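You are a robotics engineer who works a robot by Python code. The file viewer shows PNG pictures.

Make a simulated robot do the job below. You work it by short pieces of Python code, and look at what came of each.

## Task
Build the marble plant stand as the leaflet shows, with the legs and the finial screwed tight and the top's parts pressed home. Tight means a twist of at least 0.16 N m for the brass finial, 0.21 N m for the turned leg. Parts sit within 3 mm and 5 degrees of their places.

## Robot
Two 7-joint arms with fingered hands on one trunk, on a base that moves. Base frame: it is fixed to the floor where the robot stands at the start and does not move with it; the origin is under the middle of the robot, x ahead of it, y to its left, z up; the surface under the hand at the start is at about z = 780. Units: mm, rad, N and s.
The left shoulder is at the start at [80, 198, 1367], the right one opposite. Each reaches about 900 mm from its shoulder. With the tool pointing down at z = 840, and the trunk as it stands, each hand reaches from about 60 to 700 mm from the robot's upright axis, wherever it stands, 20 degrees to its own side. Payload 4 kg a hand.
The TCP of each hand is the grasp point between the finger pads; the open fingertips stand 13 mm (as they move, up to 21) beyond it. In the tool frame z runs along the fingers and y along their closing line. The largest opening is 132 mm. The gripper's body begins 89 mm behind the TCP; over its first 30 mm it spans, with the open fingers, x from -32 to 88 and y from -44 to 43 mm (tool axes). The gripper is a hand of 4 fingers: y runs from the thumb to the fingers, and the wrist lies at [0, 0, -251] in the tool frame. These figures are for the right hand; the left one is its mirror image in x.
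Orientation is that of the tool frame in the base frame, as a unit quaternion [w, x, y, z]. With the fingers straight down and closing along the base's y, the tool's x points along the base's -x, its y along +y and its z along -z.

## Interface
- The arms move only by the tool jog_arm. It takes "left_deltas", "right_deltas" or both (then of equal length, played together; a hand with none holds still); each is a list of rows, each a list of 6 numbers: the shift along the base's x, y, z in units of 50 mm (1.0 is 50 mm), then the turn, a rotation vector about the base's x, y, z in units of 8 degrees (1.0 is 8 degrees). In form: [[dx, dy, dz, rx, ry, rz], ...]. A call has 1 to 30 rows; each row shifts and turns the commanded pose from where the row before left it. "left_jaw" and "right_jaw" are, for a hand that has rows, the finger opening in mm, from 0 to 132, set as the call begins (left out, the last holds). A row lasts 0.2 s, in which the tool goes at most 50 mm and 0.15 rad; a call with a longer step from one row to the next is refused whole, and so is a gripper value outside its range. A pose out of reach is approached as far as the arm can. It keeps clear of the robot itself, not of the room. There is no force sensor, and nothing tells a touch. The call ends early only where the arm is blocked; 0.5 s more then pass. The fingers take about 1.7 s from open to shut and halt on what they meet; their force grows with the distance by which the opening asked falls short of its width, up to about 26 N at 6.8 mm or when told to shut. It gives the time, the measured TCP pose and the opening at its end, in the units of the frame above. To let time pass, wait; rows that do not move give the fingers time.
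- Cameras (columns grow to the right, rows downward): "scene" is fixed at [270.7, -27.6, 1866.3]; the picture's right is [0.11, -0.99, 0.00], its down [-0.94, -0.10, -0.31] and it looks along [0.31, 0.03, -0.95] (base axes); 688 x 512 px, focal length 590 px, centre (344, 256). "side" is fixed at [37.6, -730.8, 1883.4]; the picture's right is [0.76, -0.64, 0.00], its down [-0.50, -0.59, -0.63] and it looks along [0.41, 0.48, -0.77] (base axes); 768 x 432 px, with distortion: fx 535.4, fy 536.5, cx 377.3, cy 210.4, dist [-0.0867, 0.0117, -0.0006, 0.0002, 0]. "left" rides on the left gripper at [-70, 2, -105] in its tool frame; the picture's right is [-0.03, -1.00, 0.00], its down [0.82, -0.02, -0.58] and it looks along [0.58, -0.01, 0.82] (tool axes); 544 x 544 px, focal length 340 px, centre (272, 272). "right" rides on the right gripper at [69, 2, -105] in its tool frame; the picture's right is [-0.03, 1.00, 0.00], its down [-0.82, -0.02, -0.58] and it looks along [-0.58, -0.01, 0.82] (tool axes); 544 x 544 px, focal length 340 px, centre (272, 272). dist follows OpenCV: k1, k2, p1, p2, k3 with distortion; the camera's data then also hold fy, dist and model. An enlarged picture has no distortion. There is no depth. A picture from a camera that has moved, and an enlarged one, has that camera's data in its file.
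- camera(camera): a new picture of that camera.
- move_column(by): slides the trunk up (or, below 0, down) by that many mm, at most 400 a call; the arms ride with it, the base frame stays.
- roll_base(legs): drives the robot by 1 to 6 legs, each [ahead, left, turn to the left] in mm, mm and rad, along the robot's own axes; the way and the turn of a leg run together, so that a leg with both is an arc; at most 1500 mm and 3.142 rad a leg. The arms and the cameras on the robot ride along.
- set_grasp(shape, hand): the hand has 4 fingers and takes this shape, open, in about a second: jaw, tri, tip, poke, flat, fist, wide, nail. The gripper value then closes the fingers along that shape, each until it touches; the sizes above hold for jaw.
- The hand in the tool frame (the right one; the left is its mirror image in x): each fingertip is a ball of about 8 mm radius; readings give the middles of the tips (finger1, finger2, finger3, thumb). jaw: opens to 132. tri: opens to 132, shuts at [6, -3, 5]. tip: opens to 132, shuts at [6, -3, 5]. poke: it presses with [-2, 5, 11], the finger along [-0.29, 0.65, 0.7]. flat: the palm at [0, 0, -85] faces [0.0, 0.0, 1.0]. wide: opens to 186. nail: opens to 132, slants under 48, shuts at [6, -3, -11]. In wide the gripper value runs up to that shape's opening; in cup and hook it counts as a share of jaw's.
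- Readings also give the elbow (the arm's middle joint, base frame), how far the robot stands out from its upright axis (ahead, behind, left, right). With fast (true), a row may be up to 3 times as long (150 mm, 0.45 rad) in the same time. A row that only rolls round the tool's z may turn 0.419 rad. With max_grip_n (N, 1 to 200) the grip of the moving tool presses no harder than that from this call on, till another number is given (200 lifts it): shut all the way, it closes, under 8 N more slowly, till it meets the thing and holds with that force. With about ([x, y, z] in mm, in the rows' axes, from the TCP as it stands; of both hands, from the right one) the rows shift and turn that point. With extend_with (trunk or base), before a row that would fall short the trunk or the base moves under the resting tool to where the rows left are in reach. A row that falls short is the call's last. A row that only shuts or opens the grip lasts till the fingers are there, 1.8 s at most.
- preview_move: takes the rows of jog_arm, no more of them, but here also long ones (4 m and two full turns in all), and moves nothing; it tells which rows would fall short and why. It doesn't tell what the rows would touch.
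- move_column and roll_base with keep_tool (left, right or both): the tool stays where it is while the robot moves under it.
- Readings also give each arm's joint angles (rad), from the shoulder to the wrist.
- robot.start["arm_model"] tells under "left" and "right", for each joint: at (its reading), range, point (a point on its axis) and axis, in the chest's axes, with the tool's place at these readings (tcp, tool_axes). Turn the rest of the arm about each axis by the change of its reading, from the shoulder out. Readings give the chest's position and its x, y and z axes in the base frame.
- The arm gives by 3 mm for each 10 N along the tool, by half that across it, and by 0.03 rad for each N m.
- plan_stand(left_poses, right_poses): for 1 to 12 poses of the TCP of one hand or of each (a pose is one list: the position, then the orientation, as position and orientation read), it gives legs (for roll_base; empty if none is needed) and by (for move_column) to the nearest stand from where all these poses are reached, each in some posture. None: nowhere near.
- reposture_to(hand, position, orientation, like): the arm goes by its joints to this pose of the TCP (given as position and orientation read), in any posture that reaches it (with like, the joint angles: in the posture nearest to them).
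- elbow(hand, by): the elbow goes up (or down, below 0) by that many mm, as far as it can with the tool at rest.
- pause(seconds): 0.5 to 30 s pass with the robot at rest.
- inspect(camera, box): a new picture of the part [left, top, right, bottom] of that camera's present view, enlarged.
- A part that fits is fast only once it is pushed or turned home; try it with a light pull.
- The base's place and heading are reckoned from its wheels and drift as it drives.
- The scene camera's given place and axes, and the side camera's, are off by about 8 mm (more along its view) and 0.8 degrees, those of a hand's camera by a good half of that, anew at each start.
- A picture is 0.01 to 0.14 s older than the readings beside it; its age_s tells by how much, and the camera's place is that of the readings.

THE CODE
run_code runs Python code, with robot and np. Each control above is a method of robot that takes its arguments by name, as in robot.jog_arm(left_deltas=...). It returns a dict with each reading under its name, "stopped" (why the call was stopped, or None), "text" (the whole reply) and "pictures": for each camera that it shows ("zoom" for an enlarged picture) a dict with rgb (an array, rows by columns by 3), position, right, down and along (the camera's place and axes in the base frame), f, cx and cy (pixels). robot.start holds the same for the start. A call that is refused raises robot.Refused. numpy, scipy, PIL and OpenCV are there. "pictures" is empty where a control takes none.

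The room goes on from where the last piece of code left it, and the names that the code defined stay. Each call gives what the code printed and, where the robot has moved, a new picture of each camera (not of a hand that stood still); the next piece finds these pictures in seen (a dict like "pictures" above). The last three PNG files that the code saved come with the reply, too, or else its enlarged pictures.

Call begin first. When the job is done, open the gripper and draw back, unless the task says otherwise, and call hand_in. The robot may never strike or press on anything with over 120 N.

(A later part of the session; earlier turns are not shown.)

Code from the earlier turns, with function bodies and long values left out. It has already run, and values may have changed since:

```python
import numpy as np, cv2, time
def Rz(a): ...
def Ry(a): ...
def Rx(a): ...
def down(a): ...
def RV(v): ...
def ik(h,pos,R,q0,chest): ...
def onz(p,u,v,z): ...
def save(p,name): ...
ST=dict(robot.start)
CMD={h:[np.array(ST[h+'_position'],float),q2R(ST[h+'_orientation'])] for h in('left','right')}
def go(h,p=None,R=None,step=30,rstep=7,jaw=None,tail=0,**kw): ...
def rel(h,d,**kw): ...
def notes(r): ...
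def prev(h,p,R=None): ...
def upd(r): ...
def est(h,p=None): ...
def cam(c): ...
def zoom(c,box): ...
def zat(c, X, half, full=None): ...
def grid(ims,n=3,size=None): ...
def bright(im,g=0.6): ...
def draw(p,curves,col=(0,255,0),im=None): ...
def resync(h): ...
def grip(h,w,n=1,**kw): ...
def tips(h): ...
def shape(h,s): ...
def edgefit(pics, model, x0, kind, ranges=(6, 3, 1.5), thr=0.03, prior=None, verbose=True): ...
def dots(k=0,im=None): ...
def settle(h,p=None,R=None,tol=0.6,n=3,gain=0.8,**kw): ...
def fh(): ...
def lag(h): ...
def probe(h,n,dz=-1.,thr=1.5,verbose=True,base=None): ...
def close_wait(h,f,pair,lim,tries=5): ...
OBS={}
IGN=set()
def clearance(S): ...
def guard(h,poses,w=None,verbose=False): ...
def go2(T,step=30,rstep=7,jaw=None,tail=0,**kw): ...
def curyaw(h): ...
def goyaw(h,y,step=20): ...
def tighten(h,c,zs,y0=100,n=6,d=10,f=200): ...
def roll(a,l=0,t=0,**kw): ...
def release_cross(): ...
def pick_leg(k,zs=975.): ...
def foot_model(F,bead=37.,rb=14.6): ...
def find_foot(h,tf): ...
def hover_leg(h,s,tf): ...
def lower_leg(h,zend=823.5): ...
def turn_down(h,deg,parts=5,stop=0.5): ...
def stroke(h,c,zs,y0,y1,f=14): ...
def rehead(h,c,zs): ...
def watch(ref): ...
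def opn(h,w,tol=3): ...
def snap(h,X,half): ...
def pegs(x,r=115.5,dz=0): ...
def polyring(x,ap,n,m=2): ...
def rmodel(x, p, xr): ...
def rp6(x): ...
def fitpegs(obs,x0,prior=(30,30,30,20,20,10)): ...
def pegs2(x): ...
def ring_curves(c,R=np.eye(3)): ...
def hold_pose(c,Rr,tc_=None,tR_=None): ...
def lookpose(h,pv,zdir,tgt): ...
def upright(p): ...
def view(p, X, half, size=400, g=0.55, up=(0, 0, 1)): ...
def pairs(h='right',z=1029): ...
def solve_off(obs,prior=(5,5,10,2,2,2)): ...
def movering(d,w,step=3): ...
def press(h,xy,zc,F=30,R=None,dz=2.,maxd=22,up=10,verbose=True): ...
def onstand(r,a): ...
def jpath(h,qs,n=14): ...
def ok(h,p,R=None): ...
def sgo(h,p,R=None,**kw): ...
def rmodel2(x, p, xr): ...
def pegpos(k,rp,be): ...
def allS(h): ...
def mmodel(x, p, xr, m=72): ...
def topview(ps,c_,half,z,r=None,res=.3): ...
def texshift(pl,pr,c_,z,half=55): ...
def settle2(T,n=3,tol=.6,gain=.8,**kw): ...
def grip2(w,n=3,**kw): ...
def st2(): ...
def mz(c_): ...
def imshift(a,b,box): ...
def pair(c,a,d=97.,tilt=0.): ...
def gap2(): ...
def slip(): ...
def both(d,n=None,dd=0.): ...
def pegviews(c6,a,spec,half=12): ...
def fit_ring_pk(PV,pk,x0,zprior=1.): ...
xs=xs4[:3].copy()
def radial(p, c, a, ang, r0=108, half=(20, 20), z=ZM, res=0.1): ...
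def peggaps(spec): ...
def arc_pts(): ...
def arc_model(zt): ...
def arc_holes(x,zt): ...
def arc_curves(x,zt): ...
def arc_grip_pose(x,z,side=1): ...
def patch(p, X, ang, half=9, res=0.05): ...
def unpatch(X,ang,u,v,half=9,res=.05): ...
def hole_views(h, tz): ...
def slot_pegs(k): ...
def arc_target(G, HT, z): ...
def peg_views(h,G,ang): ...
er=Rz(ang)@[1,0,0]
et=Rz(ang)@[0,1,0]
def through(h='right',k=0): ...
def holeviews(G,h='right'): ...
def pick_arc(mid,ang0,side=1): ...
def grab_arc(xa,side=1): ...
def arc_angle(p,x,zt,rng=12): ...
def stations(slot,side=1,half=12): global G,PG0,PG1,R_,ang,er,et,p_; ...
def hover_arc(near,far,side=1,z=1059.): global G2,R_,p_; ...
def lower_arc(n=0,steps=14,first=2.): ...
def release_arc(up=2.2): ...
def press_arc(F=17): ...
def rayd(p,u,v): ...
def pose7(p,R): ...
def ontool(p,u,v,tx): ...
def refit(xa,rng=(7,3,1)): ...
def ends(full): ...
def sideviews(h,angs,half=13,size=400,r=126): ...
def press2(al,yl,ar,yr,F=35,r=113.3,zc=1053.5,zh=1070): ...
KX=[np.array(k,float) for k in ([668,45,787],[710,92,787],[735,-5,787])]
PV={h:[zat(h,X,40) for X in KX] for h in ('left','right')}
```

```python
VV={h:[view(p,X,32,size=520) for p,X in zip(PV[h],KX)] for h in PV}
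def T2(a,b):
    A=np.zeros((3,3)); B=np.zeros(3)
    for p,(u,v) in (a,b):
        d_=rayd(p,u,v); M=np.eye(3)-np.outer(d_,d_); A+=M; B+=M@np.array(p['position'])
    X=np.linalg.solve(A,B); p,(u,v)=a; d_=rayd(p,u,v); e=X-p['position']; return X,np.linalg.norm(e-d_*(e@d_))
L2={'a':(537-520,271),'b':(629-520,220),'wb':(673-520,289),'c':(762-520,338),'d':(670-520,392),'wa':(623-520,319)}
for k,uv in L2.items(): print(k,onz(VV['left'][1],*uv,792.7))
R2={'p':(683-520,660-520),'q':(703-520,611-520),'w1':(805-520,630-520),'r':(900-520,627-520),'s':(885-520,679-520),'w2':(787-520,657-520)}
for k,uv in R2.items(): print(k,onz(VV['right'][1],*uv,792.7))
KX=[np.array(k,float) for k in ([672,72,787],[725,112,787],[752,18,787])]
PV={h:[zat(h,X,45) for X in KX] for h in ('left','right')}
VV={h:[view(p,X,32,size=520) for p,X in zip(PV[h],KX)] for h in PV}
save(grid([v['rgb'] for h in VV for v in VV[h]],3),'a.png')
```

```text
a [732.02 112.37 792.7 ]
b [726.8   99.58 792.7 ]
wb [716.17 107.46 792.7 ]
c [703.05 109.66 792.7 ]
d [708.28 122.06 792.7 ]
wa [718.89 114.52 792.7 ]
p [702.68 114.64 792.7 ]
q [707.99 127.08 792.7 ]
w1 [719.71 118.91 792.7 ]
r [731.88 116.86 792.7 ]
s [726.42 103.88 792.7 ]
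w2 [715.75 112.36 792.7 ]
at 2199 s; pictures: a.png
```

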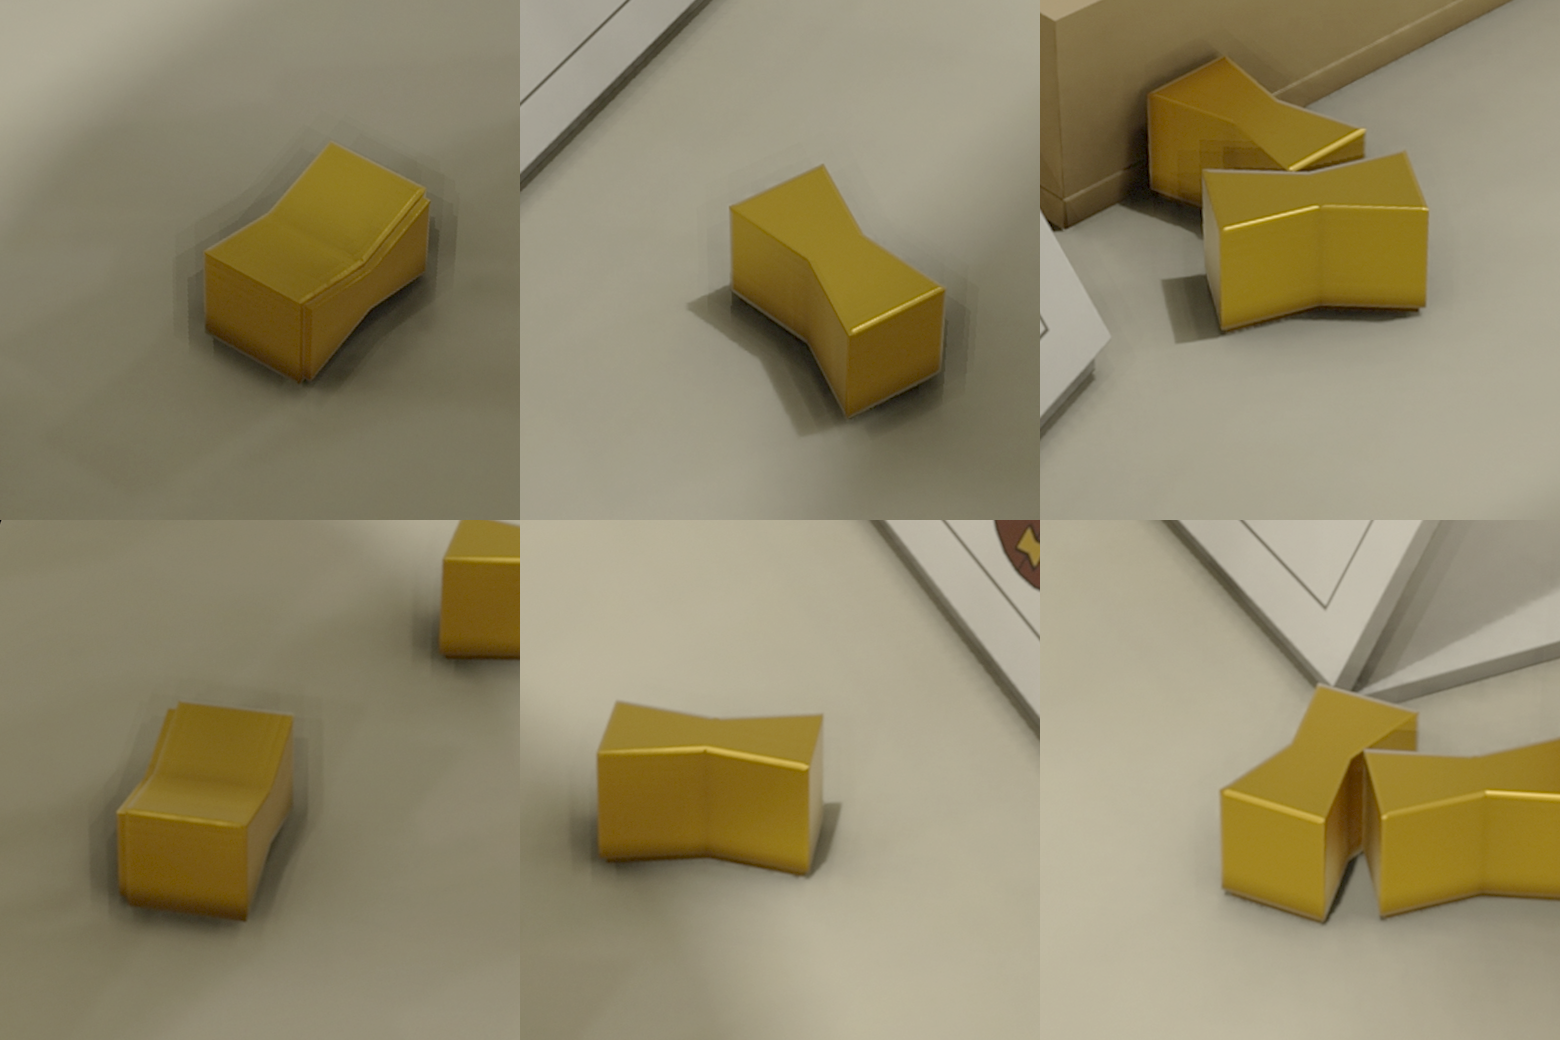

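```python
def hgt(p,top,bot,zb=780.):
    B=onz(p,*bot,zb); d_=rayd(p,*top); o=np.array(p['position']); t=((B-o)[:2]@d_[:2])/(d_[:2]@d_[:2]); return B,(o+t*d_)[2]-zb
print(hgt(VV['left'][2],(1227-1040,229),(1222-1040,330)),hgt(VV['left'][2],(1427-1040,208),(1425-1040,308)))
print(hgt(VV['right'][1],(807-520,768-520),(808-520,875-520)),hgt(VV['right'][2],(1382-1040,813-520),(1383-1040,918-520)))
for nm,p,pts in (('K1 left',VV['left'][0],[(205,252),(331,141),(425,186),(301,304),(430,199),(308,308)]),('K1 right',VV['right'][0],[(128,812-520),(180,702-520),(293,715-520),(247,825-520),(118,812-520)])):
    print(nm,[np.round(onz(p,*uv,793.7)[:2],1) for uv in pts])
for nm,p,pts in (('K3 left',VV['left'][2],[(162,169),(187,229),(387,208),(367,152),(282,206),(271,170)]),('K4 left',VV['left'][2],[(108,93),(185,57),(325,129),(250,168)]),('K3 right',VV['right'][2],[(181,270),(283,300),(378,194),(278,165)]),('K4 right',VV['right'][2],[(324,231),(342,293),(446,272),(437,236)])):
    print(nm,[np.round(onz(p,*uv,795)[:2],1) for uv in pts])
print('rack corner',onz(VV['left'][2],22,230,780),'leaflet',onz(VV['left'][2],52,372,780),onz(VV['right'][2],296,168,780))
zs=zoom('scene',[290,95,362,180]); z2=zoom('scene',[165,125,235,180])
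save(grid([bright(zs['rgb']),bright(z2['rgb'])],2,size=600),'a.png')
```

```text
(array([758.07,  26.97, 780.  ]), np.float64(15.057567197732851)) (array([738.13,  11.  , 780.  ]), np.float64(14.999327290272618))
(array([725.44, 100.39, 780.  ]), np.float64(14.83713442096132)) (array([753.37,  -3.12, 780.  ]), np.float64(15.42811345219468))
K1 left [array([676.7,  79.3]), array([667.7,  55.4]), array([654.4,  60.2]), array([663.2,  84.5]), array([653.2,  62.4]), array([662.2,  84.9])]
K1 right [array([654.3,  56.8]), array([663.2,  80.7]), array([676.6,  75.8]), array([667.7,  52.2]), array([653.1,  57. ])]
K3 left [array([766.6,  16.5]), array([757.4,  26.5]), array([738.2,  11. ]), array([746.,   1.]), array([749.7,  16.7]), array([754.6,  10.3])]
K4 left [array([781.5,   4.4]), array([777.2,  -8.1]), array([753. ,  -1.2]), array([757.1,  11.2])]
K3 right [array([738. ,   9.6]), array([746.5,  -0.9]), array([766.2,  14.5]), array([757.8,  25.4])]
K4 right [array([756.8,  10. ]), array([753.3,  -2.4]), array([766.3,  -3.6]), array([768.7,   3.5])]
rack corner [786.93  17.83 780.  ] leaflet [767.68  41.85 780.  ] [769.15  44.51 780.  ]
at 2199 s; pictures: a.png
```

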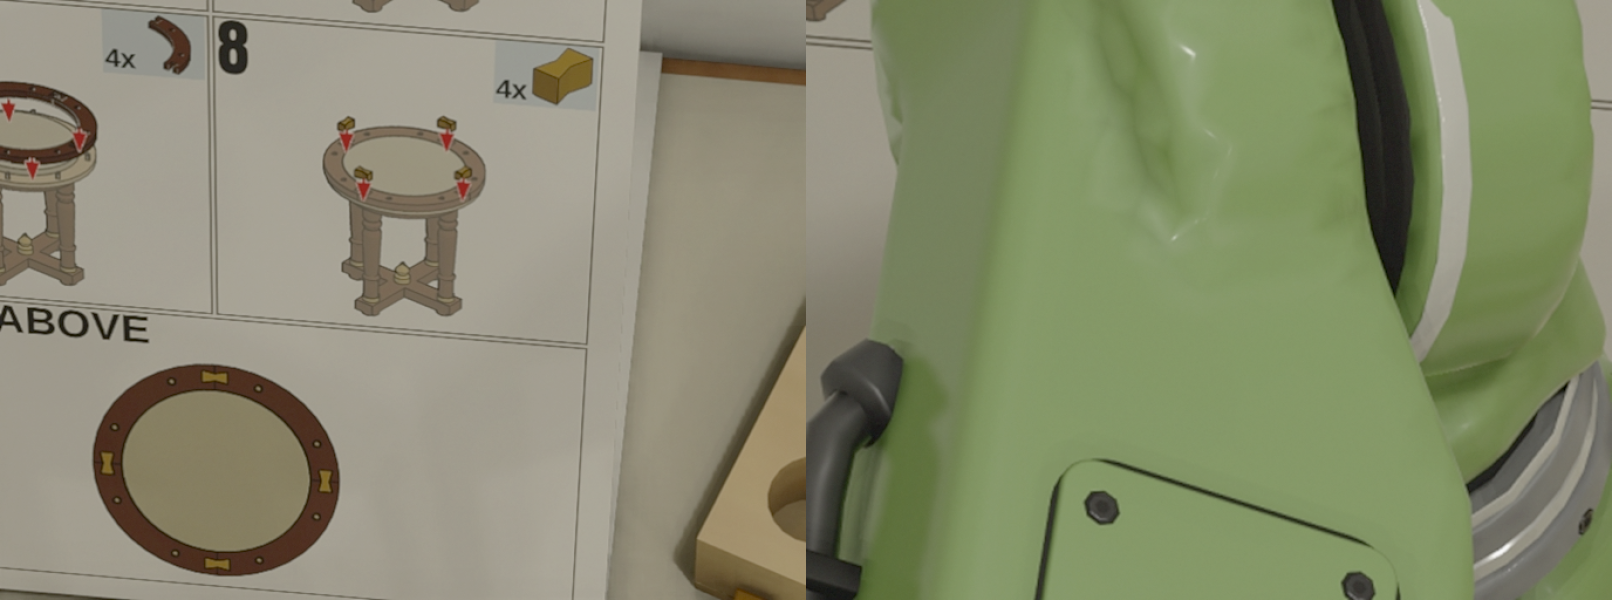

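```python
sgo('right',[600,-290,1000],None,step=25); sgo('right',[500,-300,1040],None,step=25)
sgo('left',[600,235,1000],None,step=25); grip('left',30,n=1); goyaw('left',40); goyaw('left',-10); sgo('left',[560,200,1010],None)
print(ST["left joints allow a turn about the tool's z of"] if "left joints allow a turn about the tool's z of" in ST else None, ST['chest position'])
roll(135,50)
print(est('left')[0],ST['left_elbow'],clearance(allS('left')),clearance(allS('right')))
print(prev('left',[701,125,860],down(-23))[:300]); print(prev('left',[701,120,781],down(-23))[:300])
```

```text
[0.524, -5.934] [66.0, -3.3, 1433.1]
base [198.1, 52.2, 0.023] []
[ 694.73  254.55 1007.92] [386.1, 249.0, 1236.1] (112.1, 'stand', 10) (73.7, 'stand', 5)
/5 every row is in reach
/6 every row is in reach
at 2211 s; pictures: scene, right, left, side
```

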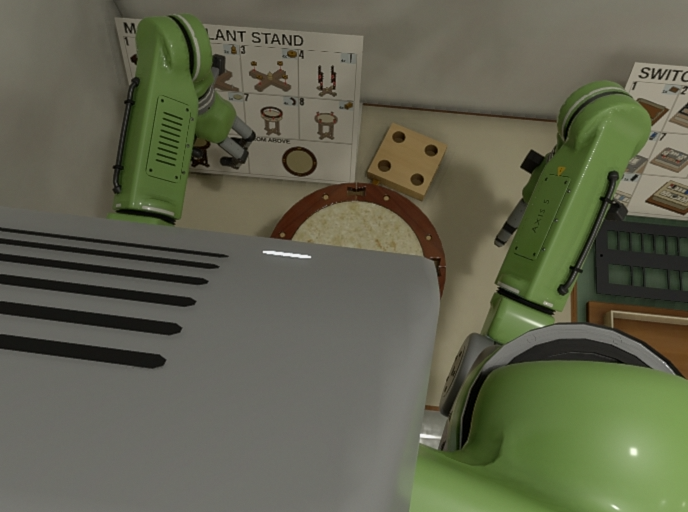

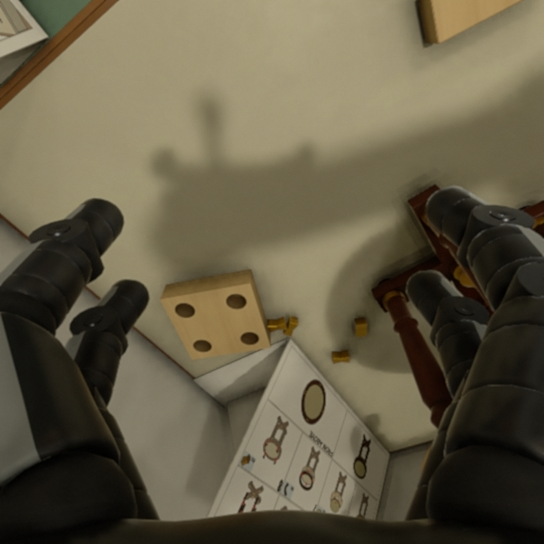

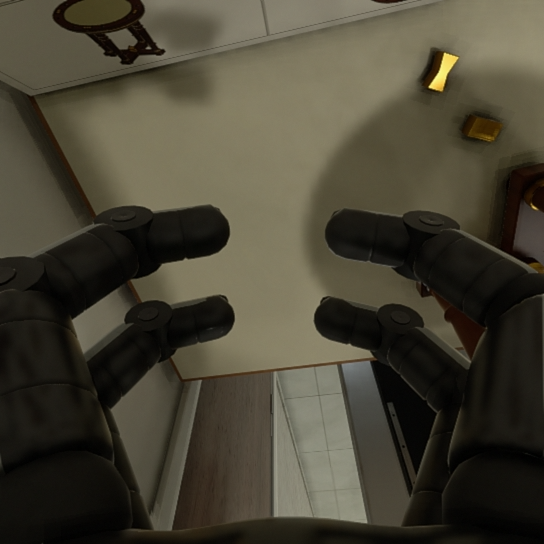

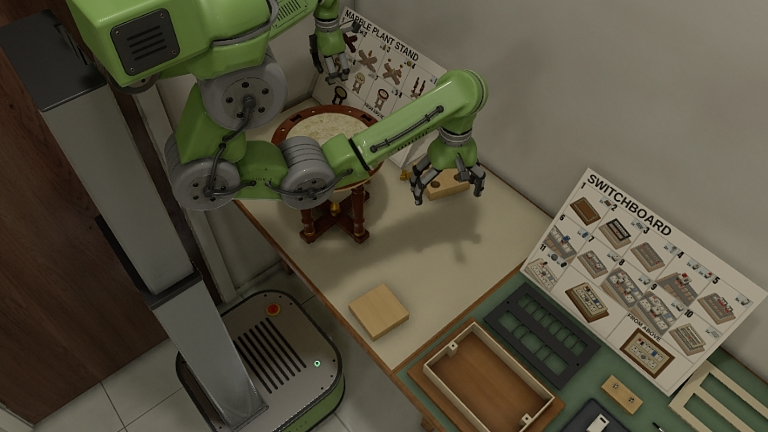

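```python
KD=dict(L=25.,We=13.3,Ww=8.,H=14.7)
def keypoly(kd=None):
    k=kd or KD; l,e,w=k['L']/2,k['We']/2,k['Ww']/2
    return np.array([[l,-e,0],[l,e,0],[0,w,0],[-l,e,0],[-l,-e,0],[0,-w,0]])
def polypts(Pn,n=9):
    X=[];N=[];T=[]
    for a_,b_ in zip(Pn,np.roll(Pn,-1,0)):
        t=(b_-a_)/np.linalg.norm(b_-a_)
        for s in np.linspace(.14,.86,n): X.append(a_+s*(b_-a_)); T.append(t); N.append([t[1],-t[0],0])
    return np.array(X),np.array(N),np.array(T)
def key_model(zt,kd=None):
    X,N,T=polypts(keypoly(kd))
    def m(x,p,xr):
        R=Rz(x[2]); Rr=Rz(xr[2]); z=zt+(x[3] if len(x)>3 else 0)
        vis=((p['position']-(X@Rr.T+[xr[0],xr[1],zt]))*(N@Rr.T)).sum(1)>0
        W=X@R.T+[x[0],x[1],z]; W[vis,2]-=KD['H']; return W,N@R.T,T@R.T
    return m
def key_curves(x,zt,kd=None):
    Pn=keypoly(kd)@Rz(x[2]).T+[x[0],x[1],zt]; Pn=np.vstack([Pn,Pn[:1]]); return [Pn,Pn-[0,0,KD['H']]]
ZK=795.8
def fitkey(h,xk,zt=ZK,half=24,ranges=(5,2.5,1)):
    z=zat(h,np.r_[xk[:2],zt-5],half); xk=edgefit([z],key_model(zt),np.array(xk,float),'yel',ranges=ranges,prior=[6,6,10])
    return xk,draw(z,key_curves(xk,zt),im=dots())
def key_grip_pose(h,xk,z,yaw_):
    R=down(yaw_); off=np.array([18. if h=='right' else -18.,0,0]); return np.r_[xk[:2],z]-R@off,R
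xk=np.array([717.4,113.2,-23.])
sgo('left',[701,200,900],down(-20),step=20); print(clearance(allS('left')),ST['left_elbow'])
p_,R_=key_grip_pose('left',xk,850,-23); sgo('left',p_,R_,step=15); settle('left',n=1); print(clearance(allS('left')),ST['left_elbow'])
xk,i0=fitkey('left',xk); save(i0,'a.png')
```

```text
(81.7, 'stand', 34) [391.5, 235.6, 1196.5]
(25.2, 'stand', 35) [414.0, 208.0, 1181.8]
fit [714.94 113.7  -22.93] n [53] of 54 med 0.10 inl 0.86
at 2216 s; pictures: scene, left, side, a.png
```

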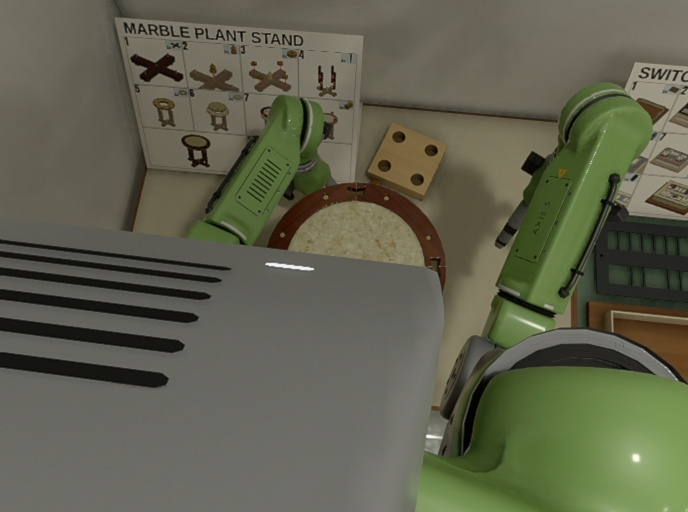

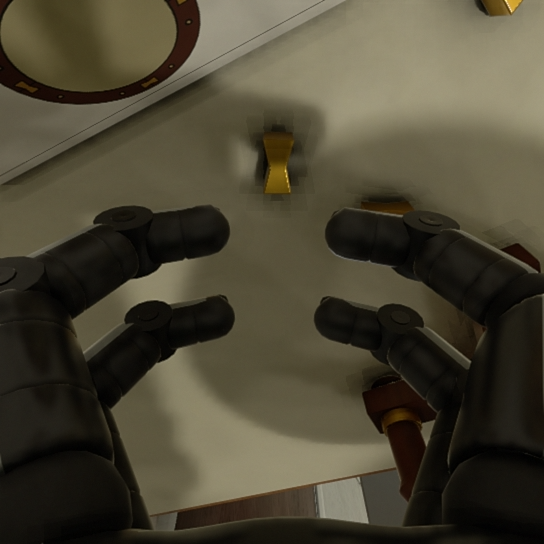

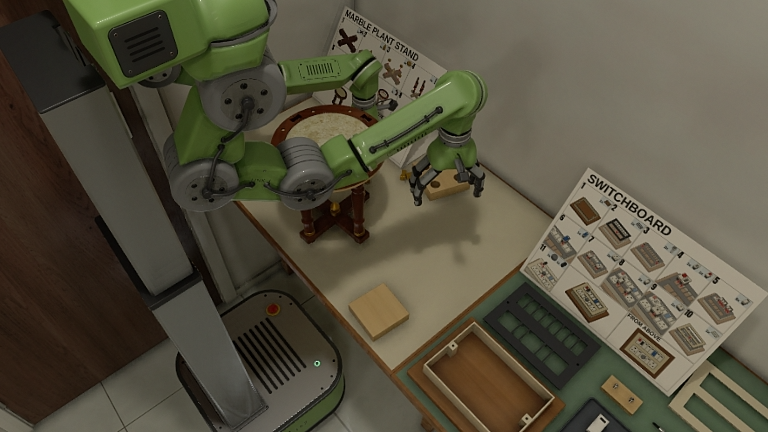

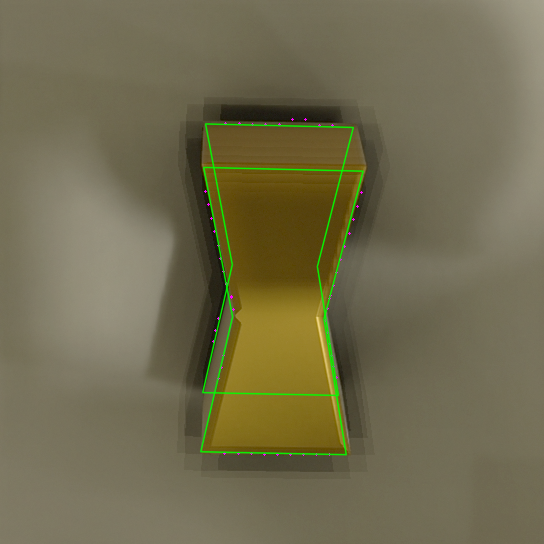

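```python
S=allS('left'); 
def cl_each(S,o=OBS['stand']):
    dr=np.maximum(np.hypot(S[:,0]-o[0],S[:,1]-o[1])-127.5,0); dz=np.maximum(np.maximum(1033-S[:,2],S[:,2]-1055.3),0); return np.hypot(dr,dz)-S[:,3]
c_=cl_each(S); 
for i in range(len(S)):
    if c_[i]<90: print(i,S[i].round(0),round(c_[i],1))
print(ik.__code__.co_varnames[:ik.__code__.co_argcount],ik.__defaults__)
for z_ in (820,800,781):
    p_,R_=key_grip_pose('left',xk,z_,-23)
    try: print(z_,guard('left',[(p_,R_)],verbose=True))
    except Exception as e: print(z_,'guard',repr(e))
```

```text
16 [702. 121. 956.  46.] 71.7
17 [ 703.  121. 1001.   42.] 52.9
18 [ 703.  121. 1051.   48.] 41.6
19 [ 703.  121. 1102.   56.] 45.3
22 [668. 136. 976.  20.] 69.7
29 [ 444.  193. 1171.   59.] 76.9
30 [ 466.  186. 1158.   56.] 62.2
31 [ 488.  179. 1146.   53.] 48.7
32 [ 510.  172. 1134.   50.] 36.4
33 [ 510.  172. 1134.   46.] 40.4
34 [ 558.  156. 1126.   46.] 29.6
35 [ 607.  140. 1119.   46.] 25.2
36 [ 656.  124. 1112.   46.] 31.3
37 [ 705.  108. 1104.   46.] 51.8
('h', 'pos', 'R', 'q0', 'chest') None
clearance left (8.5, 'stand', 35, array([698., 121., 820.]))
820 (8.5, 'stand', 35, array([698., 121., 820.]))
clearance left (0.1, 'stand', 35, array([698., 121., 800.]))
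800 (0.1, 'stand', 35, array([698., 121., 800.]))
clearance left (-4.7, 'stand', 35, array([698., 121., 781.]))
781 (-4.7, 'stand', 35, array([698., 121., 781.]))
at 2216 s; pictures: none, as the robot has not moved
```

```python
rel('right',[0,-50,20]); rel('left',[-15,0,20]); roll(15,40)
p_,R_=key_grip_pose('left',xk,850,-23); sgo('left',p_,R_,step=15); print(clearance(allS('left')),ST['left_elbow'])
r=upd(robot.elbow(hand='left',by=45)); print(notes(r)); resync('left') if resync.__code__.co_argcount else resync()
S=allS('left'); print(clearance(S),ST['left_elbow'],ST['chest position'],(S[:,1]+S[:,3]).max(),ST['stands out'],ST['left_joint angles'],est('left')[0])
p_,R_=key_grip_pose('left',xk,781,-23); print(guard('left',[(p_,R_)],verbose=True))
```

```text
base [216.9, 91.7, 0.026] []
(27.9, 'stand', 35) [419.6, 235.0, 1182.3]
[]
(37.2, 'stand', 36) [432.8, 229.4, 1224.7] [214.8, 89.6, 1432.4] 358.4234816439573 [577.0, 275.0, 286.0, 444.0] [-0.421, -0.047, 1.157, 0.187, 2.691, 1.541, -2.03] [697.4  119.51 852.  ]
clearance left (8.2, 'stand', 35, array([698., 121., 781.]))
(8.2, 'stand', 35, array([698., 121., 781.]))
at 2222 s; pictures: scene, right, left, side
```

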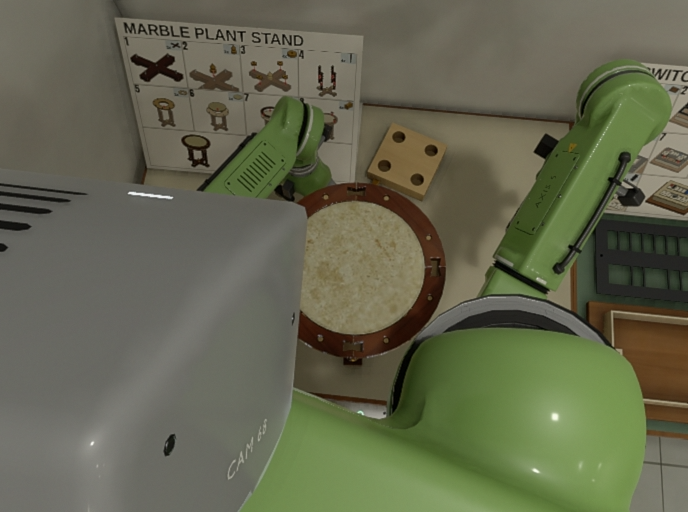

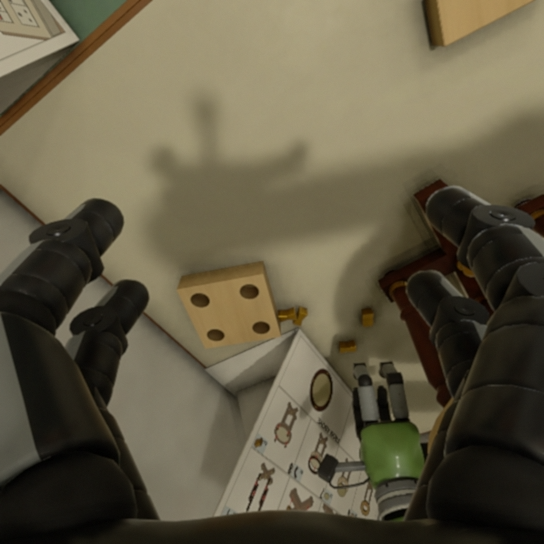

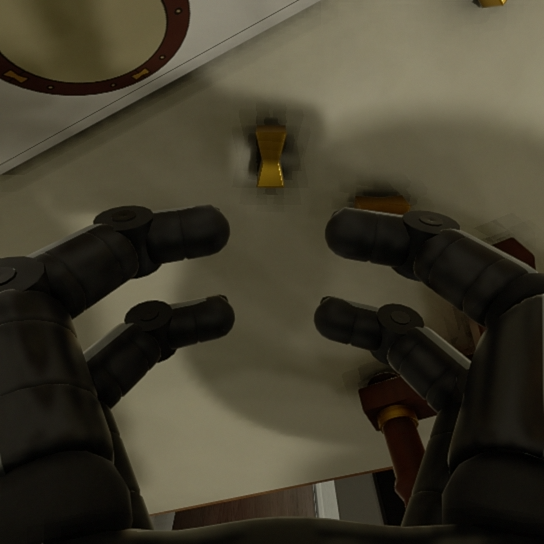

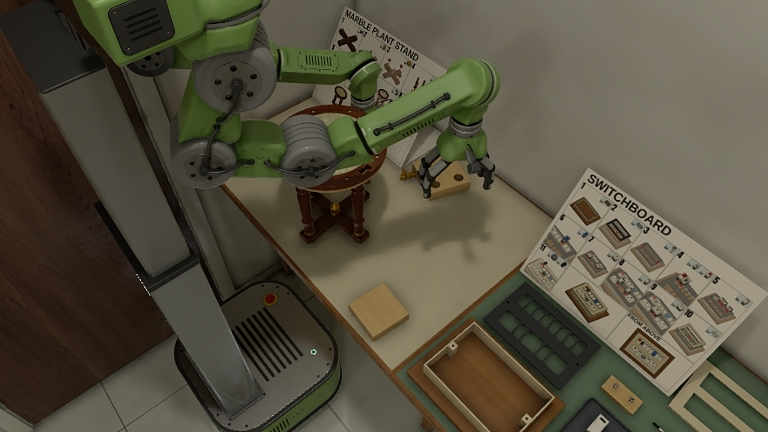

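```python
def elbow(h,by):
    r=upd(robot.elbow(hand=h,by=by)); n_=notes(r); resync(h) if resync.__code__.co_argcount else resync(); print('elbow',n_,ST[h+'_elbow'],clearance(allS(h)))
elbow('left',45)
xk,i0=fitkey('left',xk,ranges=(7,3,1))
for z_ in (835,820,805):
    p_,R_=key_grip_pose('left',xk,z_,-23)
    g=guard('left',[(p_,R_)]); 
    if g[0]<12: print('stop',z_,g); break
    go('left',p_,R_,step=8); print(z_,cl_each(allS('left')).min().round(1),ST['left_elbow'],ST['left_joint angles'])
settle('left',n=1); xk,i1=fitkey('left',xk,ranges=(3,1)); save(grid([i0,i1],2),'a.png')
```

```text
elbow ['left hand out of reach, approached as far as the arm can: row 1'] [438.1, 225.7, 1238.0] (38.2, 'stand', 18)
fit [714.73 113.61 -23.62] n [54] of 54 med 0.14 inl 0.82
835 26.4 [439.7, 226.4, 1219.7] [-0.417, -0.017, 1.164, 0.093, 2.719, 1.471, -2.007]
820 17.1 [437.0, 227.4, 1208.2] [-0.422, -0.01, 1.108, 0.14, 2.717, 1.461, -1.997]
805 9.8 [443.1, 223.4, 1203.1] [-0.422, 0.037, 1.026, 0.138, 2.733, 1.415, -1.979]
fit [714.33 113.44 -23.94] n [53] of 54 med 0.13 inl 0.84
at 2227 s; pictures: scene, left, side, a.png
```

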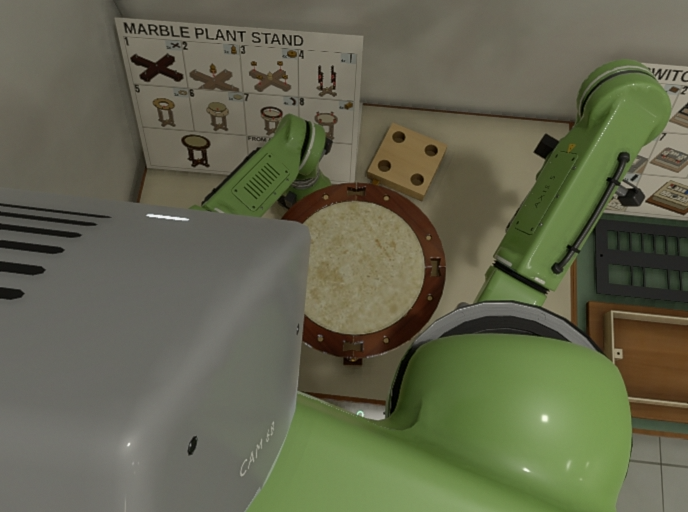

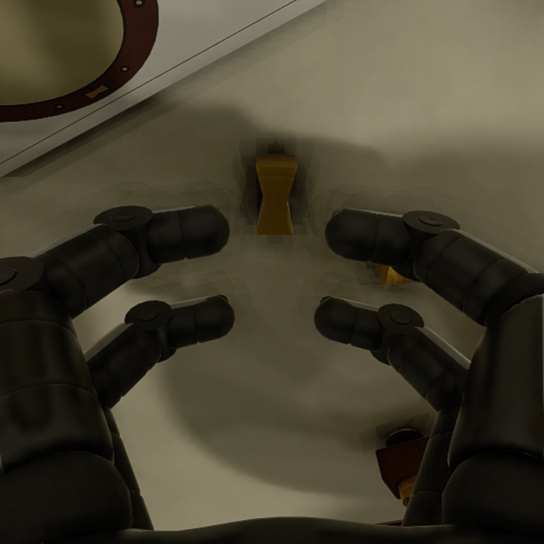

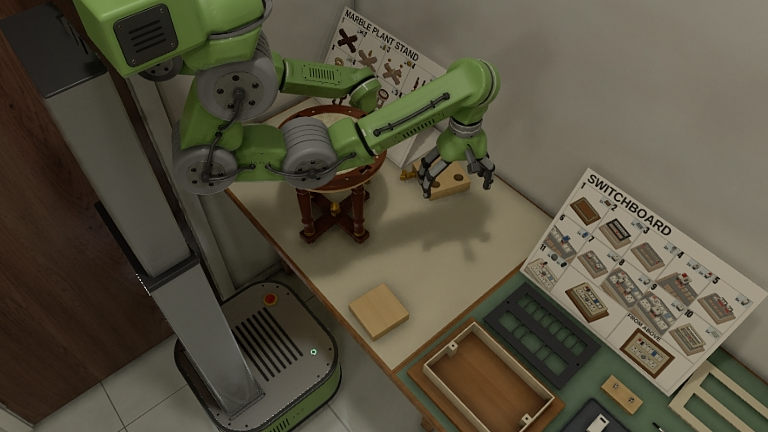

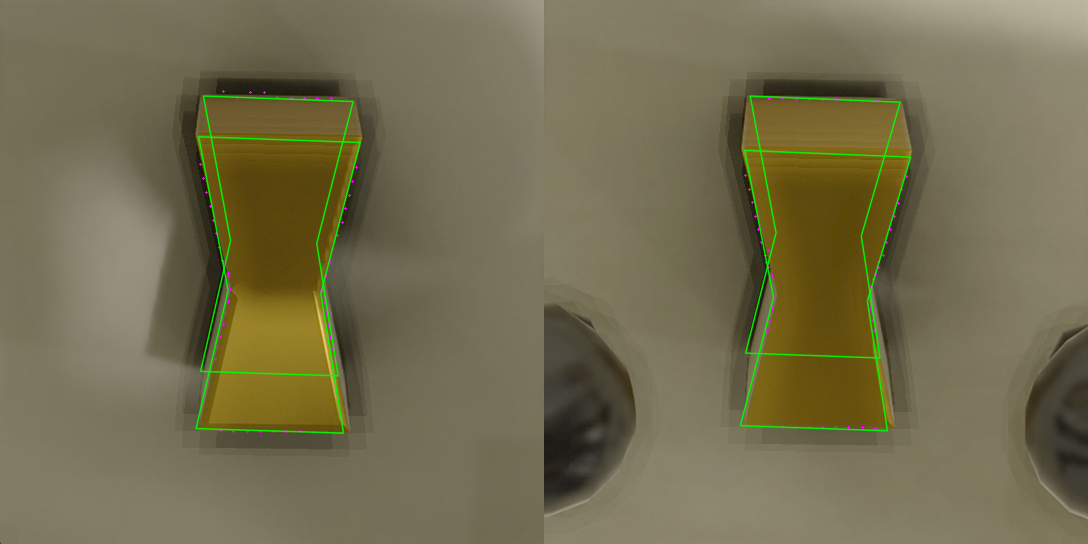

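```python
def key_pose(h,c,zg,yaw_,lean=0.,tilt=0.):
    # c: xy of the pinch, zg: height of the tip centres; lean about tool x, tilt about tool y (camera-side pair)
    R=down(yaw_)@Rx(lean)@Ry(tilt); off=np.array([18. if h=='right' else -18.,0,-11.]); return np.r_[c[:2],zg]-R@off,R
xk[2]=-22.8
for ln in (8,-8): print(ln,key_pose('left',xk,815,xk[2],ln)[1][:,2])
LN=8 if key_pose('left',xk,815,xk[2],8)[1][1,2]<0 else -8
grip('left',24,n=2)
p_,R_=key_pose('left',xk,820,xk[2],LN); go('left',p_,R_,step=8,rstep=2); settle('left',n=1); print(cl_each(allS('left')).min().round(1),ST['left_elbow'])
xk2,i0=fitkey('left',xk,ranges=(3,1))
print(guard('left',[key_pose('left',xk,792,xk[2],LN)]))
save(i0,'a.png')
```

```text
8 [-0.05 -0.13 -0.99]
-8 [ 0.05  0.13 -0.99]
28.1 [439.6, 238.7, 1187.4]
fit [714.77 113.35 -22.7 ] n [53] of 54 med 0.05 inl 0.95
(28.6, 'stand', 34, array([697., 119., 781.]))
at 2231 s; pictures: scene, left, side, a.png
```

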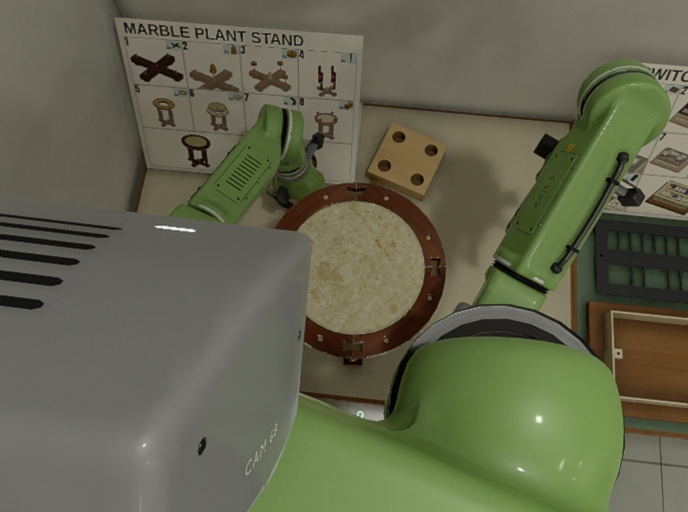

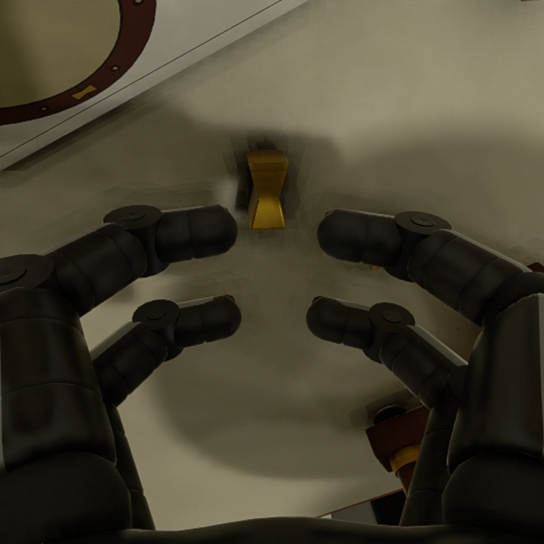

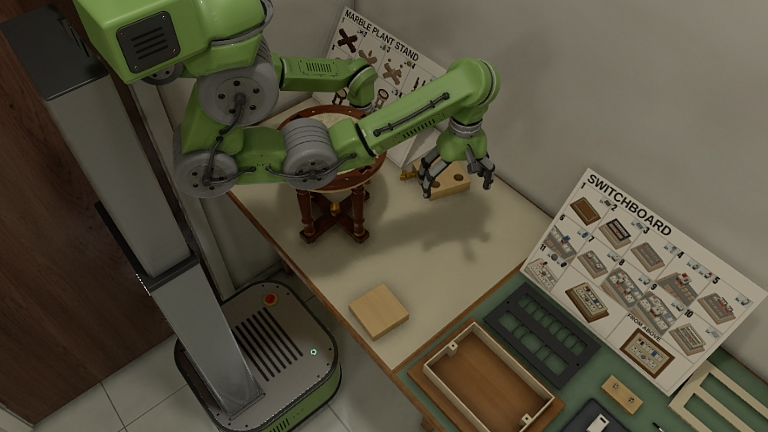

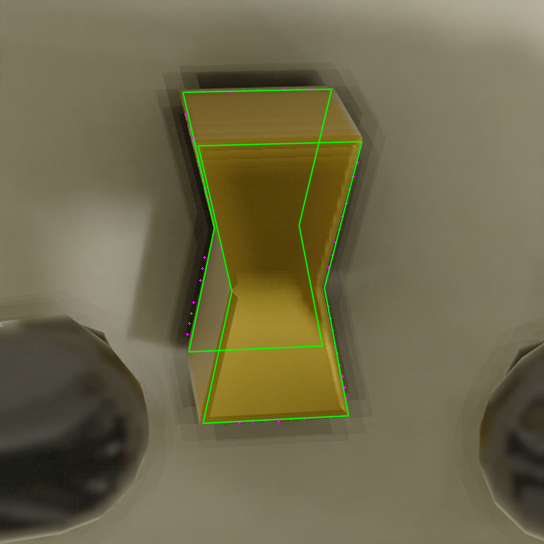

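```python
xk=xk2
def pinch_pair(h): return (0,3)
p_,R_=key_pose('left',xk,797,xk[2],LN); settle('left',p_,R_,step=5,n=2); print(cl_each(allS('left')).min().round(1),tips('left'))
i0=bright(cam('left')['rgb'])
b0=lag('left')[2]; L=probe('left',9,dz=-1,thr=1.6,base=b0); zc=CMD['left'][0][2]+L[-1]; print('contact TCP z',zc,'tip mid z',zc-p_[2]+797)
settle('left',np.r_[p_[:2],zc+.3],R_,step=2,n=2)
close_wait('left',5,(0,3),26); i1=bright(cam('left')['rgb'])
rel('left',[0,0,20],step=4); print(tips('left')); i2=bright(cam('left')['rgb'])
save(grid([i0,i1,i2],3),'a.png')
```

```text
20.5 [[-18.1  20.2 -10.8]
 [ 17.8  19.9 -10.7]
 [ 18.1 -20.3 -11.4]
 [-16.9 -19.9 -11. ]]
probe cmd z 777.1 [1.6 2.1 2.1 2.  1.3 2.  1.6 2.3 3.1]
contact TCP z 780.2147015379386 tip mid z 791.1076502940958
gap 21.2 3.2 [9.3, 6.3, -5.7, -11.9]
gap 21.2 3.2 [9.3, 6.3, -5.7, -11.9]
[[-18.7   9.3  -9.2]
 [ 17.9   6.3 -12.4]
 [ 18.5  -5.7 -13. ]
 [-17.9 -11.9 -10.1]]
at 2244 s; pictures: scene, left, side, a.png
```

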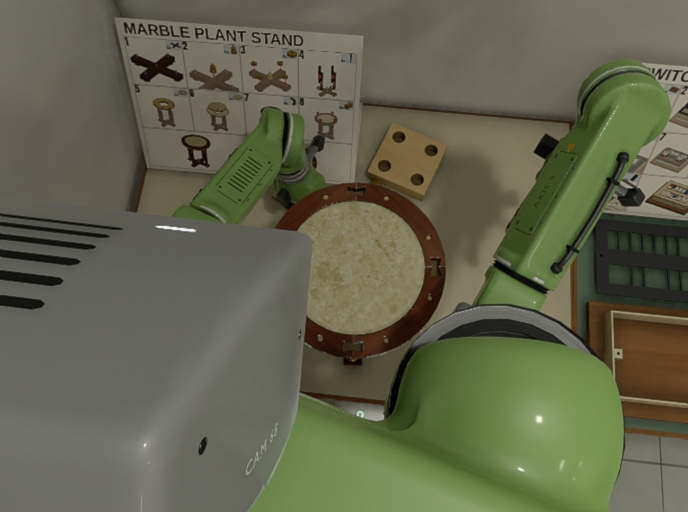

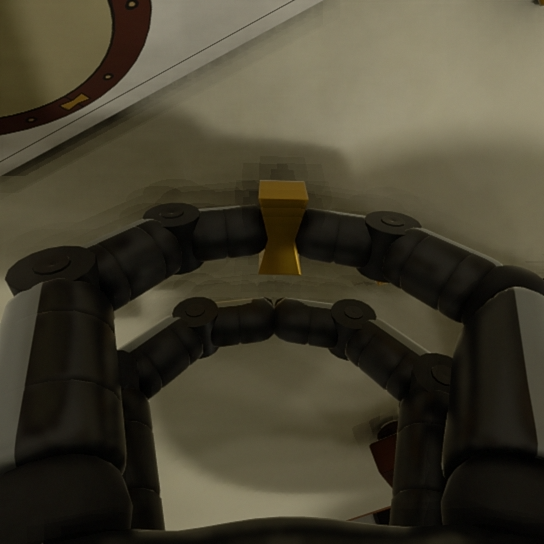

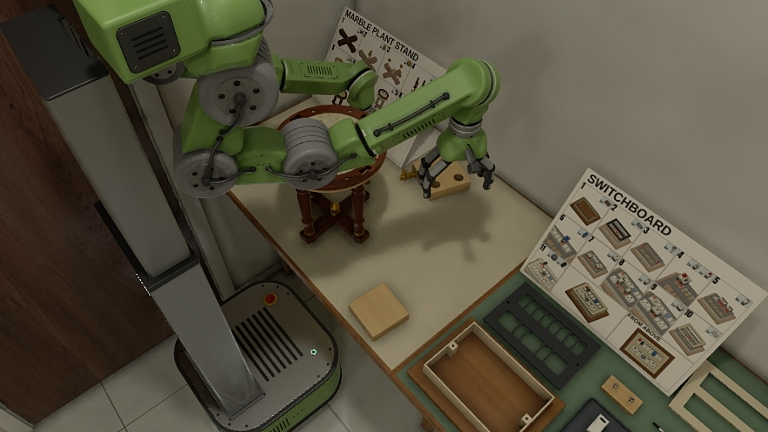

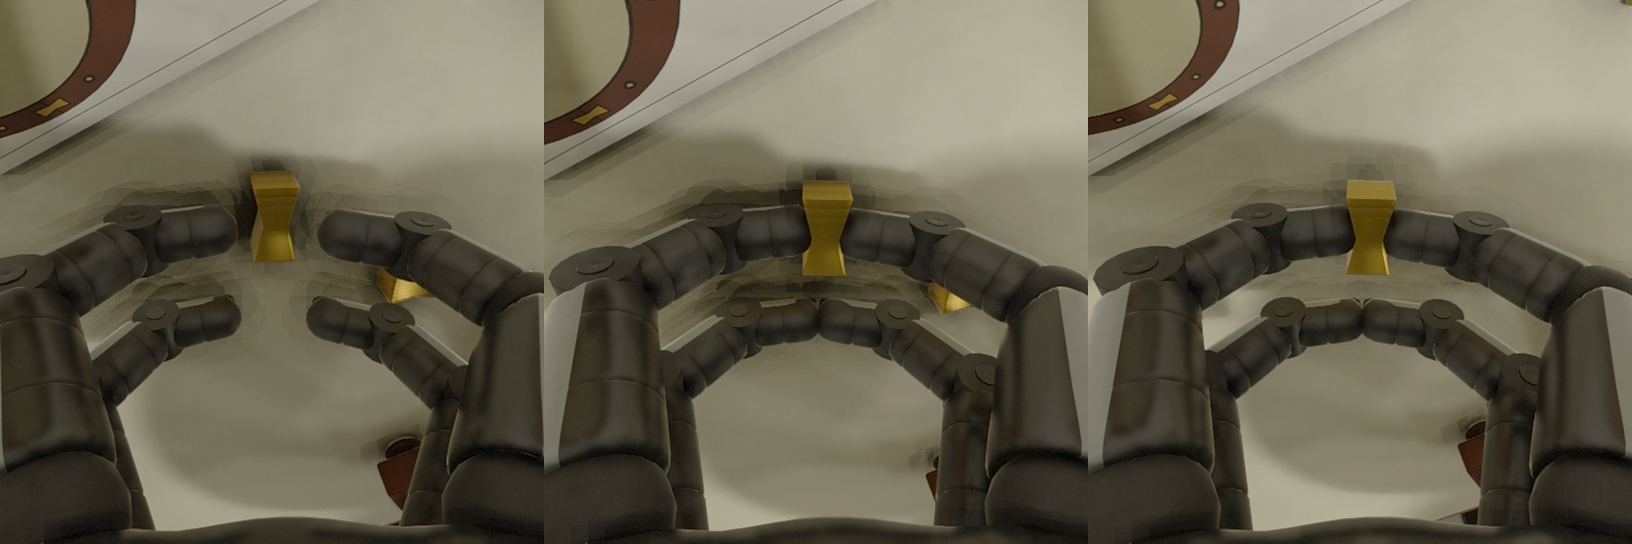

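```python
P0=CMD['left'][0].copy()
sgo('left',P0+[0,20,50],None,step=12); sgo('left',[690,200,920],down(0),step=15); sgo('left',[670,220,1078],down(60),step=20); goyaw('left',96.2); settle('left',n=2)
def key6(x):  # x: tool-frame top centre (3) + rotation vector in deg
    return np.array(x[:3]),RV(np.radians(x[3:6]))@np.diag([1.,-1,-1])
def held_model(P,R,kd=None,sides=True):
    X,N,T=polypts(keypoly(kd),n=11); keep=np.abs(X[:,0])>6; X,N,T=X[keep],N[keep],T[keep]
    def m(x,p,xr):
        c,Rk=key6(x); cr,Rr=key6(xr); vis=((p['position']-((X@Rr.T+cr)@R.T+P))*(N@Rr.T@R.T)).sum(1)>0
        Y=X.copy(); Y[vis,2]-=KD['H']; return (Y@Rk.T+c)@R.T+P,N@Rk.T@R.T,T@Rk.T@R.T
    return m
def held_curves(x,P,R):
    c,Rk=key6(x); Pn=keypoly(); Pn=np.vstack([Pn,Pn[:1]]); o=[Pn,Pn-[0,0,KD['H']]]+[np.array([q,q-[0,0,KD['H']]]) for q in Pn[[0,1,3,4]]]
    return [(q@Rk.T+c)@R.T+P for q in o]
def held_pic(h,x):
    full=cam(h); return zat(h,full['P']+full['R']@(np.array(x[:3])+[0,0,5]),20,full)
xh=np.array([-18,-1.3,-15.,0,0,0])
z=held_pic('left',xh); save(grid([bright(z['rgb']),draw(z,held_curves(xh,z['P'],z['R']))],2,size=800),'a.png')
```

```text
at 2251 s; pictures: scene, left, side, a.png
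```

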